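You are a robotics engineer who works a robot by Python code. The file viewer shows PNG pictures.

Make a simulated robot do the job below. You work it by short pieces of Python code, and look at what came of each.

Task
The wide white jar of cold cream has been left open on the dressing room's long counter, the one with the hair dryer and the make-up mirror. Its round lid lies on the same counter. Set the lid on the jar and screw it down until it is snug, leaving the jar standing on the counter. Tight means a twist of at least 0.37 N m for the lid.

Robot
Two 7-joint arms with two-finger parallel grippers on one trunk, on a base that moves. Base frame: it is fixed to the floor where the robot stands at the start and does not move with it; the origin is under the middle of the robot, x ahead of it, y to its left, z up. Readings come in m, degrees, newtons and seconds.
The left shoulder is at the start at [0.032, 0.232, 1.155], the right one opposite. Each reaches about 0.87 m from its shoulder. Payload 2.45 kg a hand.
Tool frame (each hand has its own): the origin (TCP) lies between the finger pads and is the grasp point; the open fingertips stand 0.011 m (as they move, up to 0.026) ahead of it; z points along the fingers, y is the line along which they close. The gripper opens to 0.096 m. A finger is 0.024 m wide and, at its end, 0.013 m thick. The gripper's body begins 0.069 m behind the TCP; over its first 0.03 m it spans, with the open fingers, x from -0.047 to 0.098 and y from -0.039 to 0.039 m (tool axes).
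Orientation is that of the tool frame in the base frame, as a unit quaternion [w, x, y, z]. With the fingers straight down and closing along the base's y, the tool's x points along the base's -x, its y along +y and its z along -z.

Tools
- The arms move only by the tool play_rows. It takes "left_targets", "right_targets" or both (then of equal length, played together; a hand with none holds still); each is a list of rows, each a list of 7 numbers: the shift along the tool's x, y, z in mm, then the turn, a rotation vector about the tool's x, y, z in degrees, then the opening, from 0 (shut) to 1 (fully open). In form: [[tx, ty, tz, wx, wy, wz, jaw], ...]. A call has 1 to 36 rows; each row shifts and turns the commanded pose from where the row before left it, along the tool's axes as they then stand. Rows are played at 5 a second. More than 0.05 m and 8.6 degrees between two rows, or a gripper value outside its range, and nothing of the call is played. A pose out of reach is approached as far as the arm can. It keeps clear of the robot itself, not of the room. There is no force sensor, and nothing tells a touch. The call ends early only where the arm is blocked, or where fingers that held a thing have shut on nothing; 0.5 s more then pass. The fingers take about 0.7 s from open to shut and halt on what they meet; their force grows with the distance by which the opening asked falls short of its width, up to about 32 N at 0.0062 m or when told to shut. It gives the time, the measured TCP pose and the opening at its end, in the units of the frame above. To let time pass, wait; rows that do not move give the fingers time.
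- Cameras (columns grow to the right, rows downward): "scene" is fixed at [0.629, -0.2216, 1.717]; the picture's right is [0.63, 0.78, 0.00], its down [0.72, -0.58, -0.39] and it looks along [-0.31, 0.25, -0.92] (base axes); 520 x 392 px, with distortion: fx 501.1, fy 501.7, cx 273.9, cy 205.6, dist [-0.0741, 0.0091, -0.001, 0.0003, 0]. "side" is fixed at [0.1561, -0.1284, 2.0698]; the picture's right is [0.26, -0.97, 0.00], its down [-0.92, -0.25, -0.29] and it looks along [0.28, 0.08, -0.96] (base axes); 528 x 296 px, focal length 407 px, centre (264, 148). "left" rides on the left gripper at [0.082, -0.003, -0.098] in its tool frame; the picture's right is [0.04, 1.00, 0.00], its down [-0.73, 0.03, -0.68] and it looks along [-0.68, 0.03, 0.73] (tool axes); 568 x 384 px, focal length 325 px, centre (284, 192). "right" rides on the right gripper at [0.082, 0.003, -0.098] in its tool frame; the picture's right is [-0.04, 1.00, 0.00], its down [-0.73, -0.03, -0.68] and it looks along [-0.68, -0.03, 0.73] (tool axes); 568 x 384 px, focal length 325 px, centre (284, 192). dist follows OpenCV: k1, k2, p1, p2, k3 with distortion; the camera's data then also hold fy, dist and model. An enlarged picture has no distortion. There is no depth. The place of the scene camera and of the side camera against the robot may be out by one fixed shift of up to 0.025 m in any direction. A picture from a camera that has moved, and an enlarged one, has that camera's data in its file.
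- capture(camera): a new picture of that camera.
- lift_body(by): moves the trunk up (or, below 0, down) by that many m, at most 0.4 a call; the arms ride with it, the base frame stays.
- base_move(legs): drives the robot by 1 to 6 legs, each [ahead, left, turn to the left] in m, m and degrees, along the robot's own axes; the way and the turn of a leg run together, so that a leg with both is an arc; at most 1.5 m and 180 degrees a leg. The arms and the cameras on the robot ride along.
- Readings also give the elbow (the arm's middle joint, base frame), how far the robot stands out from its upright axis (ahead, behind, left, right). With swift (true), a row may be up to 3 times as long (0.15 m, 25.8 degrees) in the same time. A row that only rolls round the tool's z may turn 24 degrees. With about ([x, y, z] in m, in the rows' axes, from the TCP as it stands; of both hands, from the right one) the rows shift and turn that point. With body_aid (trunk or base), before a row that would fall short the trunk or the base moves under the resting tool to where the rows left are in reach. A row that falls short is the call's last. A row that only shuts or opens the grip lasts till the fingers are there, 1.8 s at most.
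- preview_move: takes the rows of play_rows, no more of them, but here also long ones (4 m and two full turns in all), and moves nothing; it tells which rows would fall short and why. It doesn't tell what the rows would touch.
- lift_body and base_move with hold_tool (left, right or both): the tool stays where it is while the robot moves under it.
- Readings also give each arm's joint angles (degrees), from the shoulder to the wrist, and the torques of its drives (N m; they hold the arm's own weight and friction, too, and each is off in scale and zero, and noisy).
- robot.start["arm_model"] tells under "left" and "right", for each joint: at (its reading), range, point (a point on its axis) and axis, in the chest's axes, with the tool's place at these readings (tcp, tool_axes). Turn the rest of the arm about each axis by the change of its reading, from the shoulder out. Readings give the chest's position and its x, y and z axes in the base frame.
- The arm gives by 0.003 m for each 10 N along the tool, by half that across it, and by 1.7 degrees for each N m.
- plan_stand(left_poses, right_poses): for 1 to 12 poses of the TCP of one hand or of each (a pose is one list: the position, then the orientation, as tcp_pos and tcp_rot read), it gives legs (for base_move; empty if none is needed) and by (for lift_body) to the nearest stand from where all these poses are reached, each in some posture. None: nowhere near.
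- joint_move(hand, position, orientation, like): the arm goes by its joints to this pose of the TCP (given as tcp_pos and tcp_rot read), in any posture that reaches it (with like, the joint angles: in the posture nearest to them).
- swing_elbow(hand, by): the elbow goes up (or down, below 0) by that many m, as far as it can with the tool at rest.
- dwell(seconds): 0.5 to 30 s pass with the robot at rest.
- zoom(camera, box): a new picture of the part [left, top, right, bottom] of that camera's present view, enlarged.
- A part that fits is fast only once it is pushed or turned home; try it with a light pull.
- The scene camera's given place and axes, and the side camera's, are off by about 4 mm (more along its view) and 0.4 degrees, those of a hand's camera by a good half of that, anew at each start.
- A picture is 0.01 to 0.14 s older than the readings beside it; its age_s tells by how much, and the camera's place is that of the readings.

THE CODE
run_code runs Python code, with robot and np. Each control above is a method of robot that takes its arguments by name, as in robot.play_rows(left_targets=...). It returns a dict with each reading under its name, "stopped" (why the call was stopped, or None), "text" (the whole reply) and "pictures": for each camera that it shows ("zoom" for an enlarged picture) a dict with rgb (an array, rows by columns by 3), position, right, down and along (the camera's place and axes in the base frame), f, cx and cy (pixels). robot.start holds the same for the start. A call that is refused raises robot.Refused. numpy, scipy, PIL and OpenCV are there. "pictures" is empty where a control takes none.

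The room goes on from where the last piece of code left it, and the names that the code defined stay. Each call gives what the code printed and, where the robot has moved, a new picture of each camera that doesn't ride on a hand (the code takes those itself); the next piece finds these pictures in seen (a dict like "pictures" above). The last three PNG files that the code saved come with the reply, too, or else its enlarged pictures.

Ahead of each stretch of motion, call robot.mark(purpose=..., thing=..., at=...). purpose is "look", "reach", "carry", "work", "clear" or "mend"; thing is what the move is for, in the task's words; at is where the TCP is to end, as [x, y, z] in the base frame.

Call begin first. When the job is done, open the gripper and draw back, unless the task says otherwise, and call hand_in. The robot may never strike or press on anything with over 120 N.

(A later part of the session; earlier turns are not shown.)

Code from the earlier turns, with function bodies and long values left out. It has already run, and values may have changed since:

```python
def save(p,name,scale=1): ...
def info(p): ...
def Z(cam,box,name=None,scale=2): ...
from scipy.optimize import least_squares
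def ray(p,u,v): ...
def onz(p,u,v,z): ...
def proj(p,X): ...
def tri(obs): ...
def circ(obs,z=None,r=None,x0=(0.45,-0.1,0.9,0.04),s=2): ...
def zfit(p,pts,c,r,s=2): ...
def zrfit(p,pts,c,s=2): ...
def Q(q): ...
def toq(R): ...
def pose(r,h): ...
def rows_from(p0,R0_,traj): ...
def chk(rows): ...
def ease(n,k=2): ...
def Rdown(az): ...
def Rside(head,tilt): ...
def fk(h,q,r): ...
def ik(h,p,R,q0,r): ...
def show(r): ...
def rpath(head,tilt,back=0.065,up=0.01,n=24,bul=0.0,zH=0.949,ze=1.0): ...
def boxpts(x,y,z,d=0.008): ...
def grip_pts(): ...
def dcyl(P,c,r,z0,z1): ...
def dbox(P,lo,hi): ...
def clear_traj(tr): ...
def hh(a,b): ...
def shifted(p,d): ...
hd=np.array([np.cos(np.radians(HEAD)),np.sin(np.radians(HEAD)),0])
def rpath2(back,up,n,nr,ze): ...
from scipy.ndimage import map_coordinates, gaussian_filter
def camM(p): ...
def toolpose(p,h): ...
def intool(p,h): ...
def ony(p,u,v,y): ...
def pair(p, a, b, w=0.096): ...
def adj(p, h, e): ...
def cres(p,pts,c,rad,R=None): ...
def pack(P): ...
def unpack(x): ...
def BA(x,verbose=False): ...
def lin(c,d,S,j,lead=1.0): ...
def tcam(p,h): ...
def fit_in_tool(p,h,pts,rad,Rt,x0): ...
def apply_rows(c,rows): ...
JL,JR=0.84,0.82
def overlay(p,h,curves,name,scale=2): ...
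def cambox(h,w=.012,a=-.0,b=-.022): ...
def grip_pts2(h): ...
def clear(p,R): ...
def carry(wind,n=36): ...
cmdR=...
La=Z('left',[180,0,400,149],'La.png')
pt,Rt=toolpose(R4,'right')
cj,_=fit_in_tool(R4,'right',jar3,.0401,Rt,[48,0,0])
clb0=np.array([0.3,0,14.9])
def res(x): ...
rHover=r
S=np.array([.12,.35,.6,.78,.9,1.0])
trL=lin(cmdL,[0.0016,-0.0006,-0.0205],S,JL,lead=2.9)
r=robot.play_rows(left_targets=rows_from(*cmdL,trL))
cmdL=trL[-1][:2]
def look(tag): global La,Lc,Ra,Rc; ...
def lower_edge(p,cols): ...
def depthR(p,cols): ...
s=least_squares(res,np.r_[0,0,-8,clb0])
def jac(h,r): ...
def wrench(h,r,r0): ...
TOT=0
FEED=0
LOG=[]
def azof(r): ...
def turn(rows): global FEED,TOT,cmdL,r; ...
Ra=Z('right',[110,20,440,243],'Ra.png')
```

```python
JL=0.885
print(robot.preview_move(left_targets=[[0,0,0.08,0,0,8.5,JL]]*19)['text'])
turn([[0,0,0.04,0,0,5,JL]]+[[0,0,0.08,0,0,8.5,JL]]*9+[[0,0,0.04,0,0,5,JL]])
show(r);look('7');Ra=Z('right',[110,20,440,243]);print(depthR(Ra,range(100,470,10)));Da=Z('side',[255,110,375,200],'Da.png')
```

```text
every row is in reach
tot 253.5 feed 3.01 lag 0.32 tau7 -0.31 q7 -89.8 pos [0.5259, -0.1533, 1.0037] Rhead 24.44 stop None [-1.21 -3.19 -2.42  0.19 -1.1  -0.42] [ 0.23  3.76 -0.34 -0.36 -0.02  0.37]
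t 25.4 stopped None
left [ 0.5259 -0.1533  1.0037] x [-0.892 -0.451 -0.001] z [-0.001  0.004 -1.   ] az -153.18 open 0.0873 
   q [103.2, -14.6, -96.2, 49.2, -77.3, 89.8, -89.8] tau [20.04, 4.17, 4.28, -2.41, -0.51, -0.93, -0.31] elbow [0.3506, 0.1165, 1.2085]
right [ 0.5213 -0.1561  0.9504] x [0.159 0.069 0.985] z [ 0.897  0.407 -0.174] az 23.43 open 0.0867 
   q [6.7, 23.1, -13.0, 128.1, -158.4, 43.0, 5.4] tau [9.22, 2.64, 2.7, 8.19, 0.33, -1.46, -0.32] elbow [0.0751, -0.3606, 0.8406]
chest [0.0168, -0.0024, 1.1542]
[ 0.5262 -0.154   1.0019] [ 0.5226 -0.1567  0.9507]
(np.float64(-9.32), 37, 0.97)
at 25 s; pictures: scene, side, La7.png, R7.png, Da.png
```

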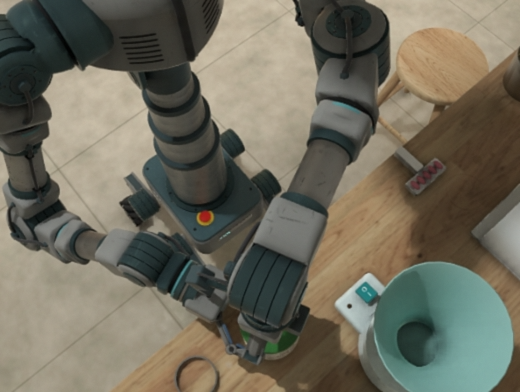

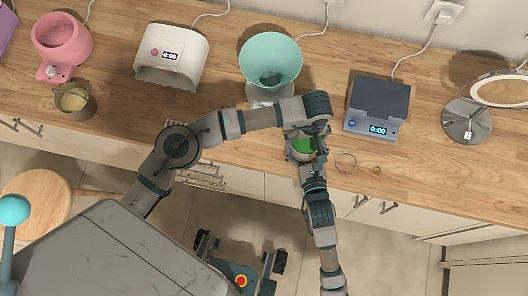

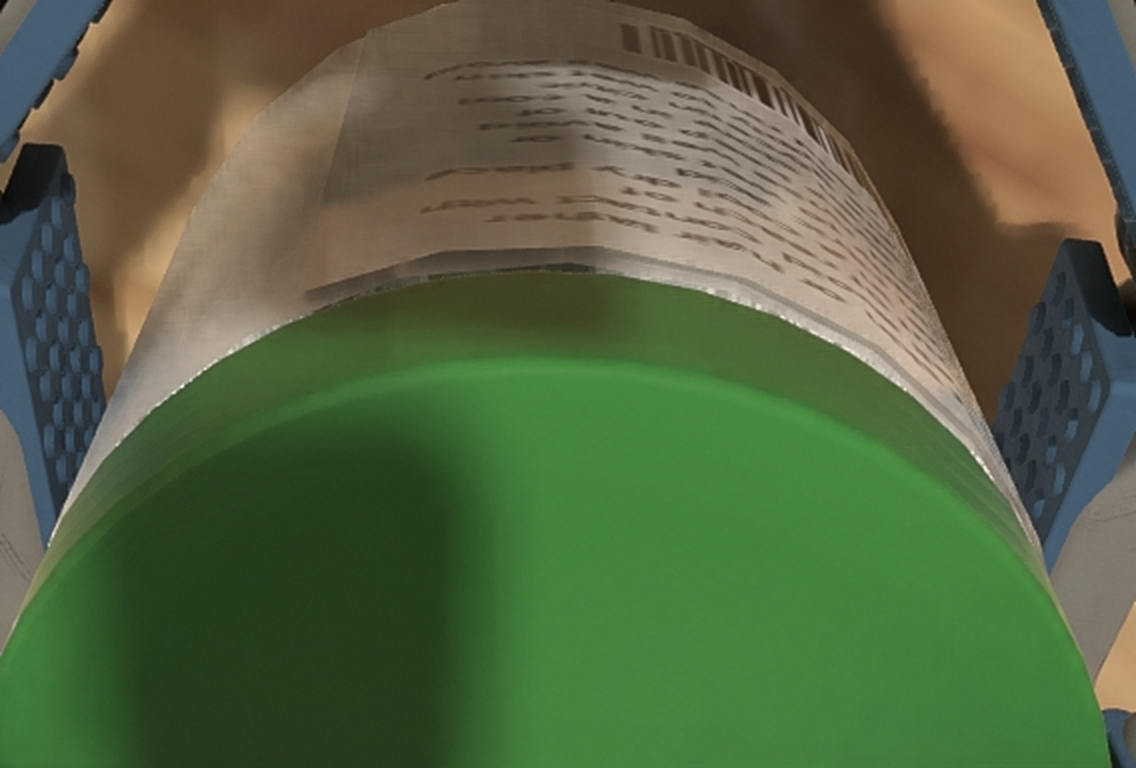

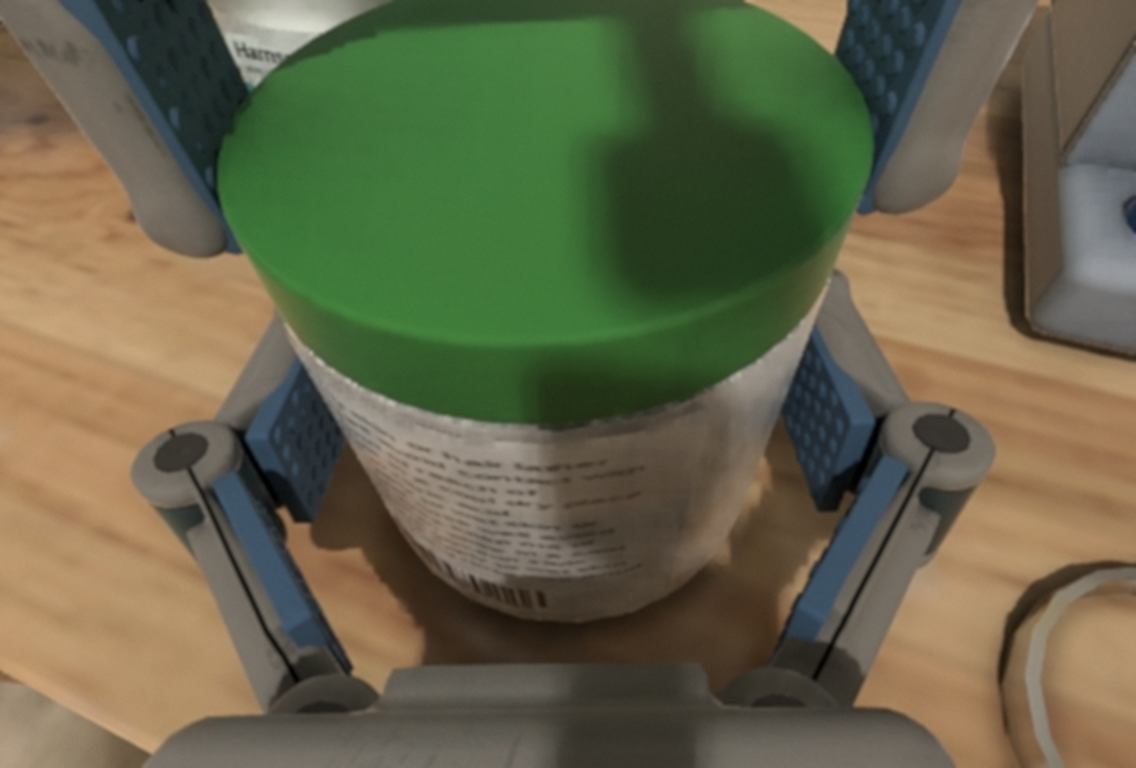

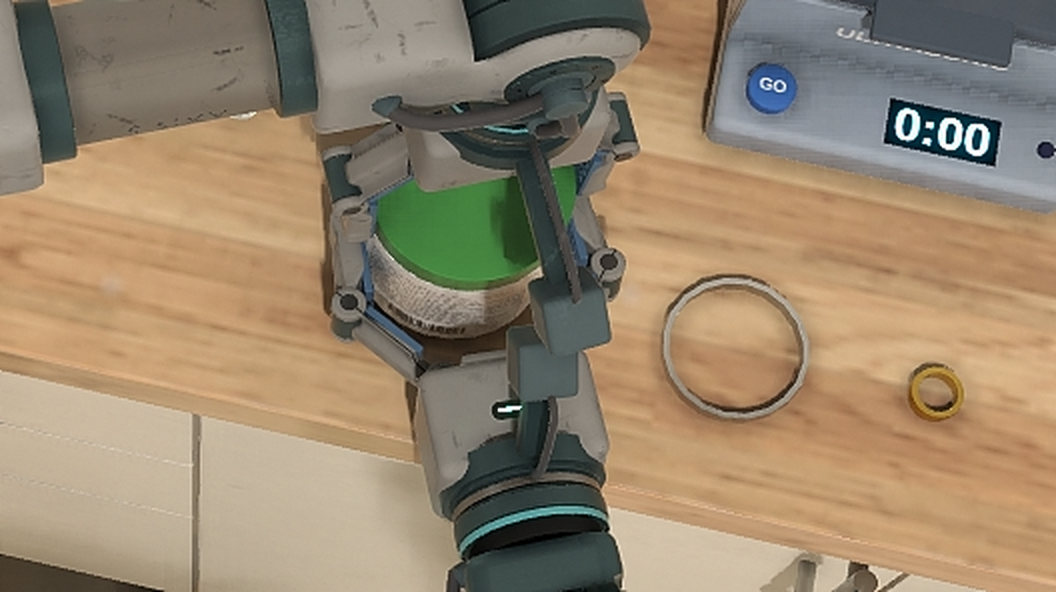

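```python
JL=0.84
La7=La;Rc7=Rc
turn([[0,0,0,0,0,0,JL],[0,0,0,0,0,1,JL],[0,0,0,0,0,1,JL]])
show(r);look('8');Ra=Z('right',[110,20,440,243]);print(depthR(Ra,range(100,470,10)))
```

```text
tot 255.5 feed 3.01 lag 0.79 tau7 -0.25 q7 -91.6 pos [0.5259, -0.1534, 1.0039] Rhead 24.35 stop None [-13.86   8.69  -5.1   -2.11  -3.33  -0.38] [-2.01  3.19 -2.68  0.07 -0.69  0.05]
t 26.6 stopped None
left [ 0.5259 -0.1534  1.0039] x [-0.904 -0.427 -0.002] z [ 0.002  0.002 -1.   ] az -154.71 open 0.0873 
   q [103.2, -14.6, -96.1, 49.2, -77.4, 89.8, -91.6] tau [19.05, 5.07, 3.9, -0.86, -0.23, -0.61, -0.25] elbow [0.3506, 0.1165, 1.2085]
right [ 0.5213 -0.1562  0.9503] x [0.159 0.07  0.985] z [ 0.897  0.406 -0.174] az 23.85 open 0.0867 
   q [6.7, 23.0, -12.9, 128.1, -158.5, 43.0, 5.4] tau [8.43, 3.09, 2.49, 8.05, 0.28, -1.67, -0.14] elbow [0.0796, -0.3604, 0.8384]
chest [0.0168, -0.0024, 1.1542]
[ 0.527  -0.1538  1.0019] [ 0.5227 -0.1568  0.9508]
(np.float64(-9.37), 37, 0.84)
at 27 s; pictures: scene, side, La8.png, R8.png
```

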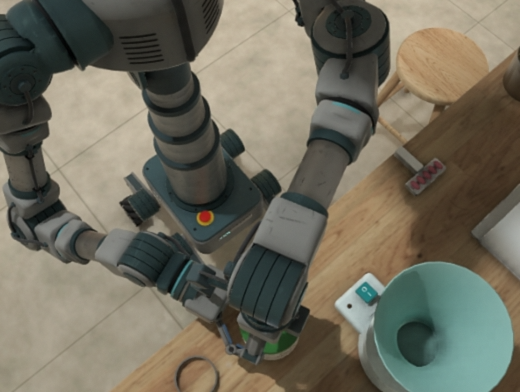

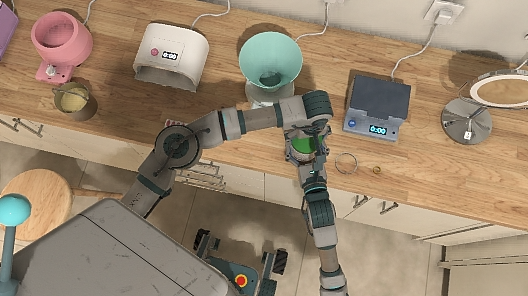

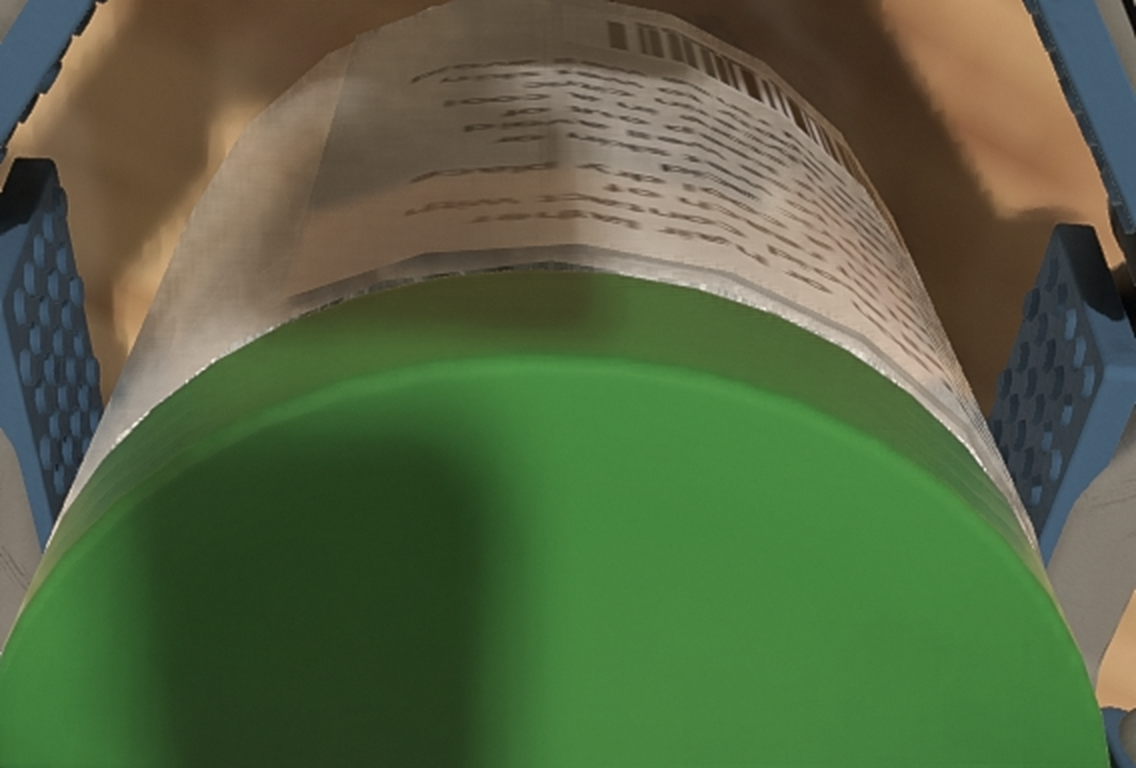

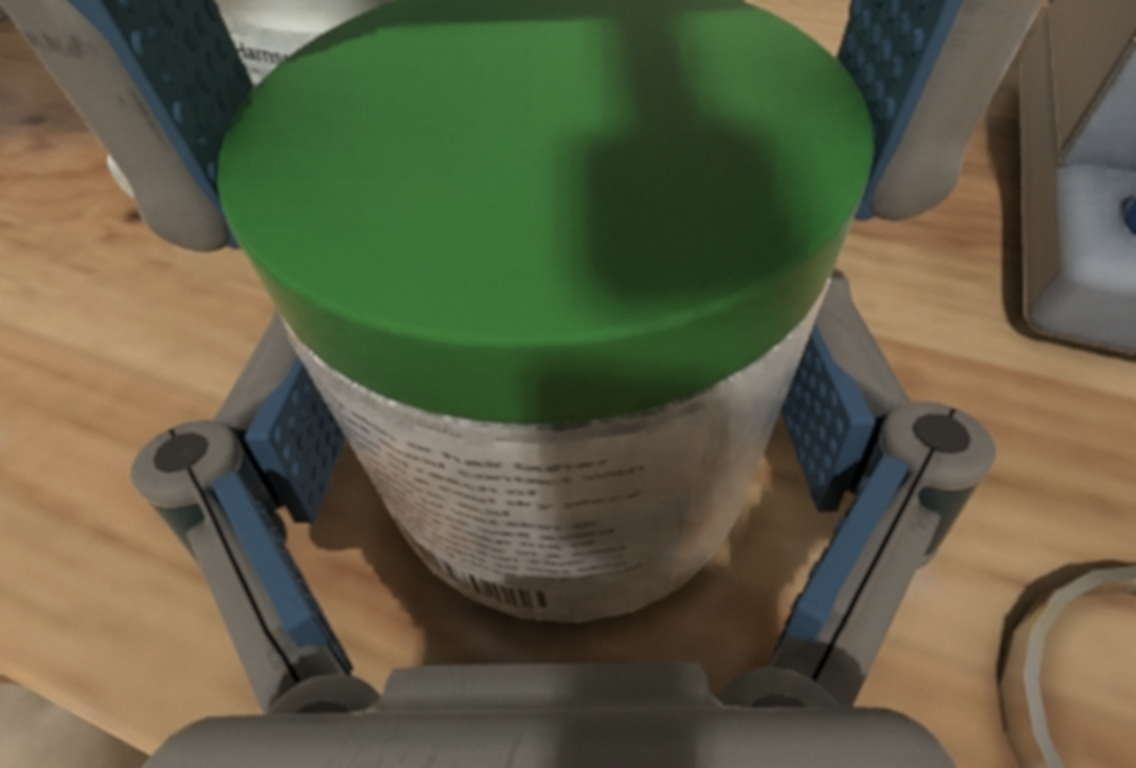

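```python
for i in range(6):
    lag,t7=turn([[0,0,0.05,0,0,5 if i==0 else 6,JL]])
    if t7<-0.62 or lag>1.6 or r['stopped']: break
show(r);look('9');Ra=Z('right',[110,20,440,243]);print(depthR(Ra,range(100,470,10)))
```

```text
tot 260.5 feed 3.06 lag 1.01 tau7 -0.39 q7 -96.1 pos [0.5258, -0.1534, 1.0038] Rhead 24.12 stop None [-9.58  3.18 -4.03 -0.92 -2.42 -0.51] [-2.22  5.3  -0.32 -0.23 -0.13 -0.35]
tot 266.5 feed 3.11 lag 1.20 tau7 -0.5 q7 -101.8 pos [0.5257, -0.1533, 1.0038] Rhead 23.92 stop None [-9.19  2.77 -3.82 -0.83 -2.32 -0.62] [-1.53  4.44  0.58 -0.32  0.22 -0.22]
tot 272.5 feed 3.16 lag 1.10 tau7 -0.56 q7 -107.9 pos [0.5256, -0.1532, 1.0037] Rhead 23.76 stop None [-9.99  6.41 -4.87 -1.24 -2.77 -0.68] [ 0.67  3.71 -0.2  -0.36  0.11  0.36]
tot 278.5 feed 3.21 lag 2.97 tau7 -1.54 q7 -112.2 pos [0.5257, -0.1538, 1.0036] Rhead 21.86 stop None [-7.05  4.18 -3.13 -0.37 -1.78 -1.65] [-2.5  -0.57  0.23 -0.08 -0.24  1.17]
t 28.7 stopped None
left [ 0.5257 -0.1538  1.0036] x [-0.997 -0.078 -0.002] z [ 0.002  0.    -1.   ] az -175.53 open 0.0873 
   q [102.6, -14.4, -95.1, 49.3, -78.5, 90.1, -112.2] tau [19.25, 4.19, 3.9, -0.62, -0.48, 0.18, -1.54] elbow [0.3526, 0.117, 1.205]
right [ 0.5211 -0.1575  0.9494] x [0.164 0.065 0.984] z [ 0.914  0.366 -0.176] az 21.52 open 0.0867 
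   q [6.0, 20.4, -12.6, 128.8, -162.3, 44.5, 6.1] tau [9.23, 3.51, 3.53, 8.8, 0.5, -1.78, -0.28] elbow [0.0769, -0.3477, 0.8321]
chest [0.0166, -0.0024, 1.1542]
[ 0.5262 -0.1539  1.003 ] [ 0.5214 -0.1572  0.9508]
(np.float64(-9.51), 37, 0.93)
at 29 s; pictures: scene, side, La9.png, R9.png
```

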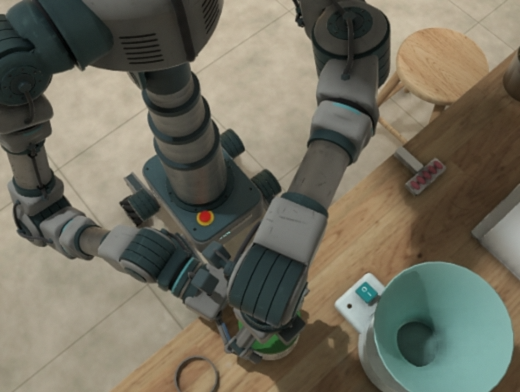

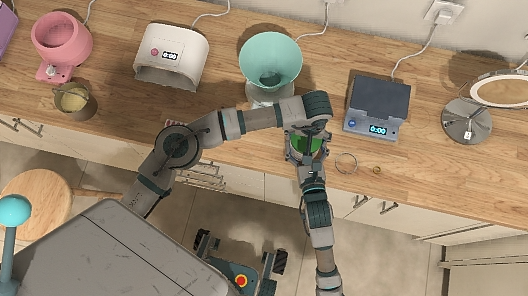

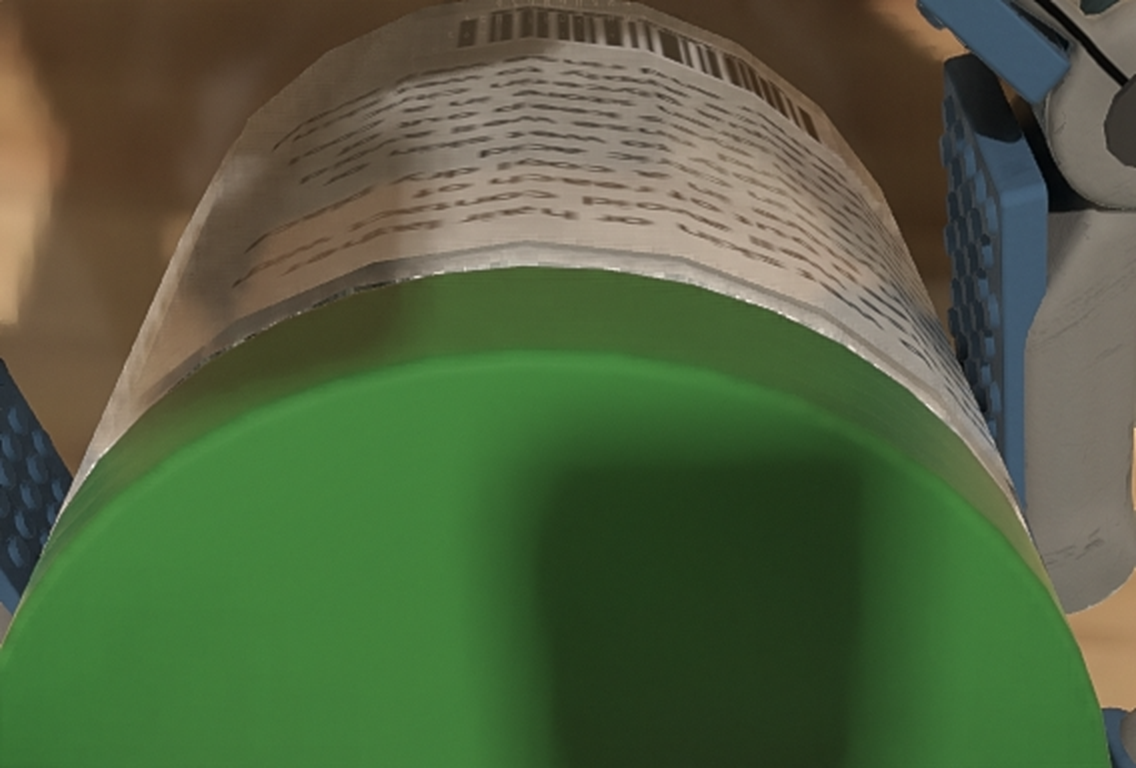

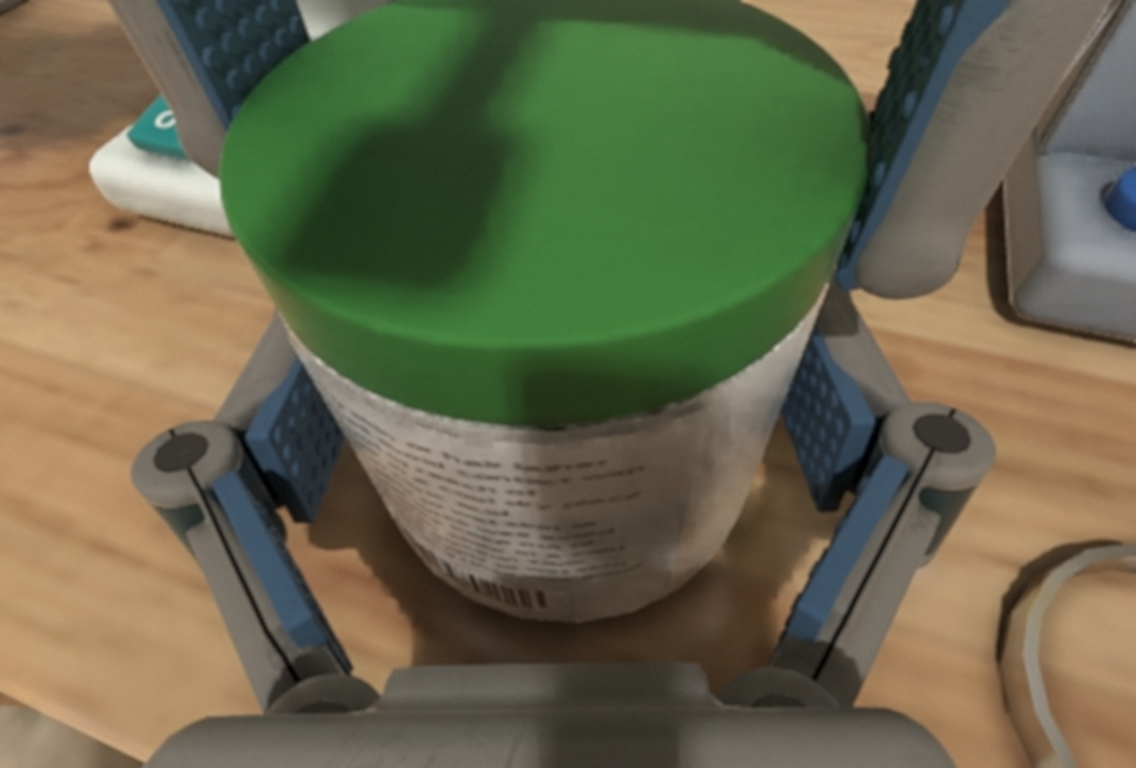

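```python
rl=[[0,0,-0.5,0,0,-4,JL],[0,0,0,0,0,0,1]];rr=[[0,0,0,0,0,0,JR],[0,0,0,0,0,0,JR]]
c1=apply_rows(cmdL,rl)
n=12;S=ease(n,3)
trL=[(c1[0]+np.array([-0.02*max(0,(s-.35)/.65)**1.5,0.06*max(0,(s-.35)/.65)**1.5,0.135*s]),c1[1],1) for s in S]
SR=np.r_[0,0,0,ease(9,2)]
trR=[(cmdR[0]-hd*0.092*s+np.array([0,0,0.015*s]),cmdR[1],1) for s in SR]
rl+=rows_from(*c1,trL);rr+=rows_from(*cmdR,trR)
pv=robot.preview_move(left_targets=rl,right_targets=rr)['text'];print(chk(rl),chk(rr),pv)
off=pose(r,'left')[0]-cmdL[0];cl=clear_traj([(p+off,R,j) for p,R,j in trL]);print(cl['funnel'])
if 'every row' in pv and cl['funnel'][0]>20:
    robot.mark(purpose='clear',thing='the closed jar of cold cream',at=(trL[-1][0]+off).round(3).tolist())
    r=robot.play_rows(left_targets=rl,right_targets=rr);show(r);cmdL=trL[-1][:2];cmdR=trR[-1][:2]
    LE=robot.capture(camera='left')['pictures']['left']; save(LE,'LE.png',2)
    RE=robot.capture(camera='right')['pictures']['right']; save(RE,'RE.png',2)
    DE=Z('side',[200,70,420,193],'DE.png')
```

```text
(14, 19.9, 4.0) (14, 13.3, 0.0) every row is in reach
(68, 9)
t 32.1 stopped None
left [ 0.5086 -0.0939  1.1372] x [-0.996 -0.092 -0.   ] z [-0.     0.002 -1.   ] az -174.73 open 0.0959 
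   q [115.2, -4.0, -89.3, 59.5, -70.7, 100.0, -109.4] tau [20.18, 5.73, 5.57, -2.41, 0.11, 0.0, 0.03] elbow [0.3481, 0.1751, 1.2827]
right [ 0.4374 -0.1937  0.9657] x [0.16  0.071 0.984] z [ 0.893  0.414 -0.175] az 24.0 open 0.0961 
   q [-9.4, 28.0, -1.7, 143.0, -151.4, 43.2, 3.4] tau [5.38, 5.11, 3.47, 6.07, -0.05, -1.08, -0.02] elbow [-0.0063, -0.3932, 0.8533]
chest [0.0164, -0.0028, 1.1553]
at 32 s; pictures: scene, side, LE.png, RE.png, DE.png
```

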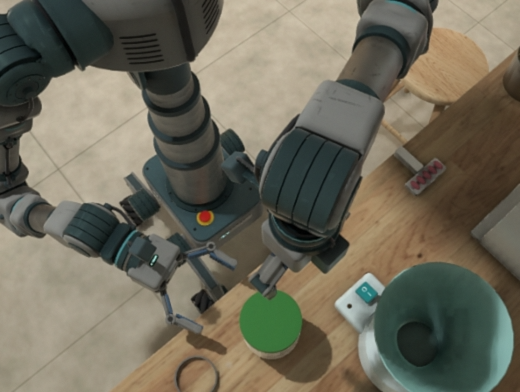

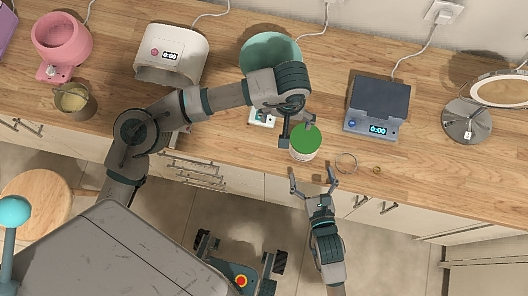

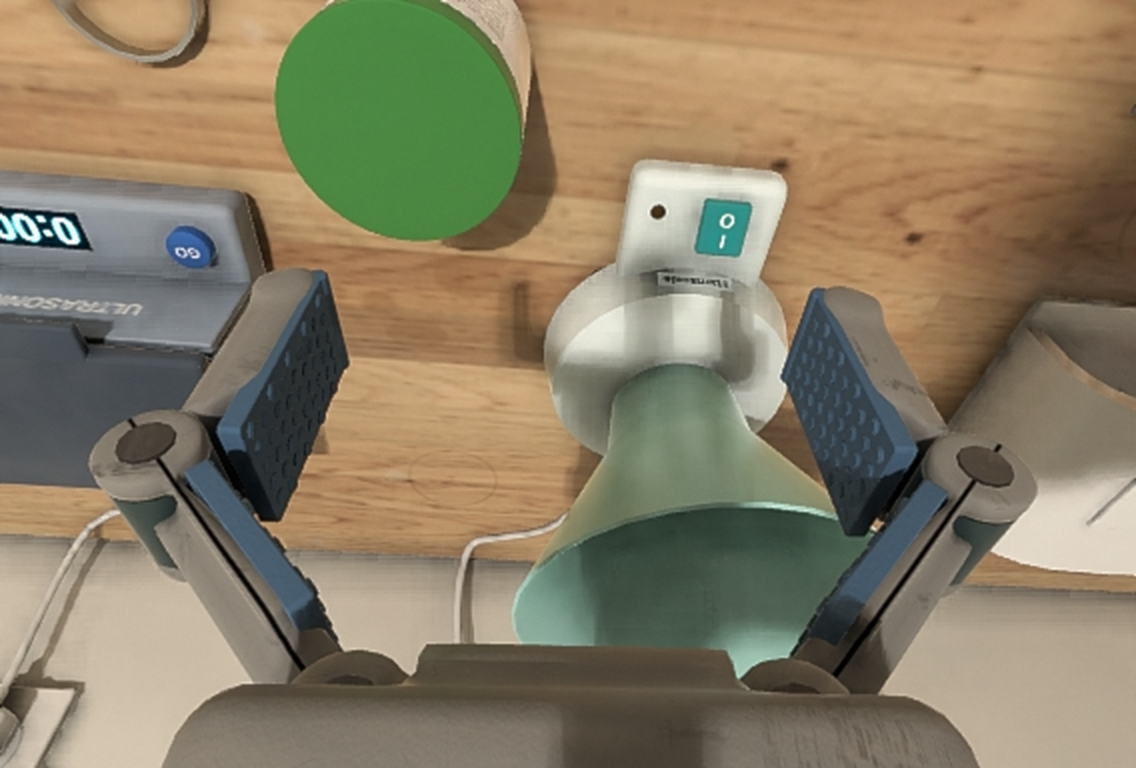

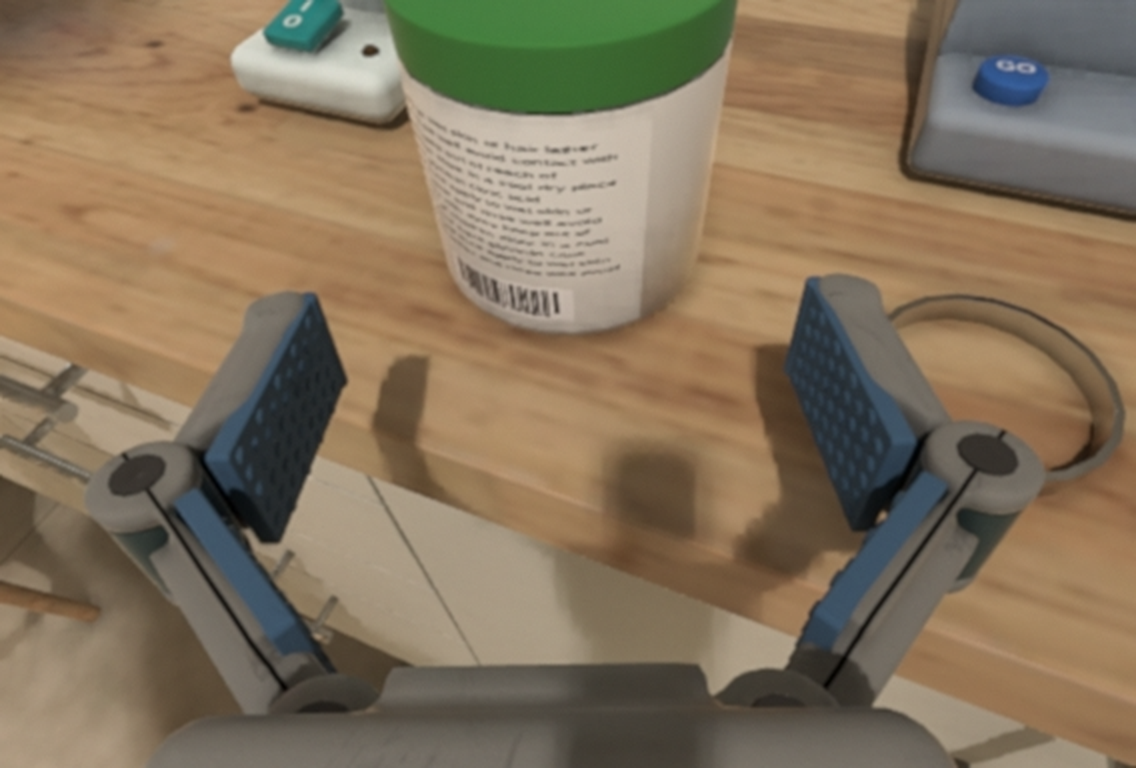

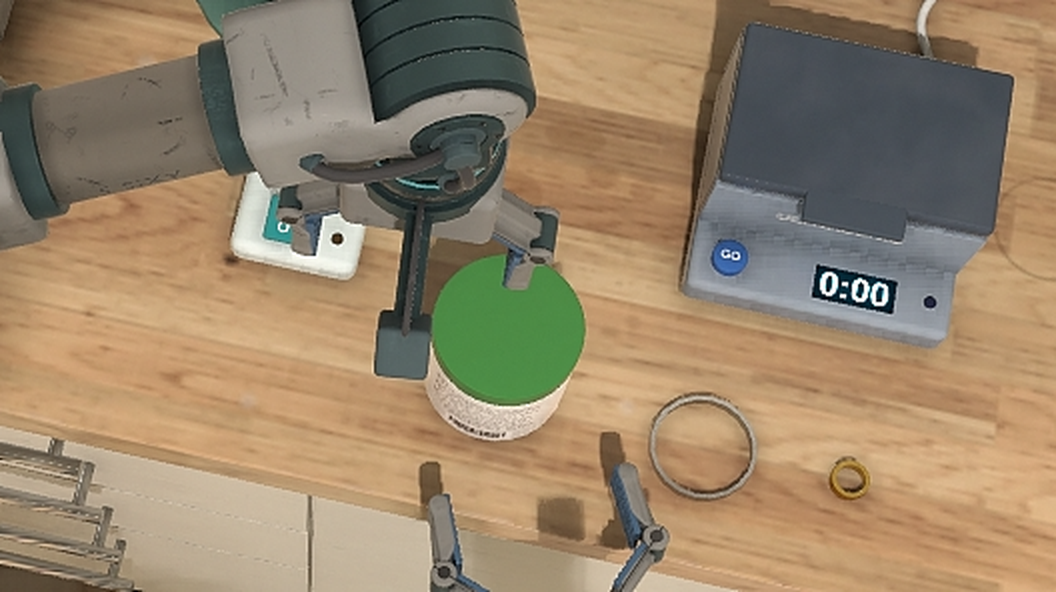

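Request:
hand_in()

```text
Handed in.
```

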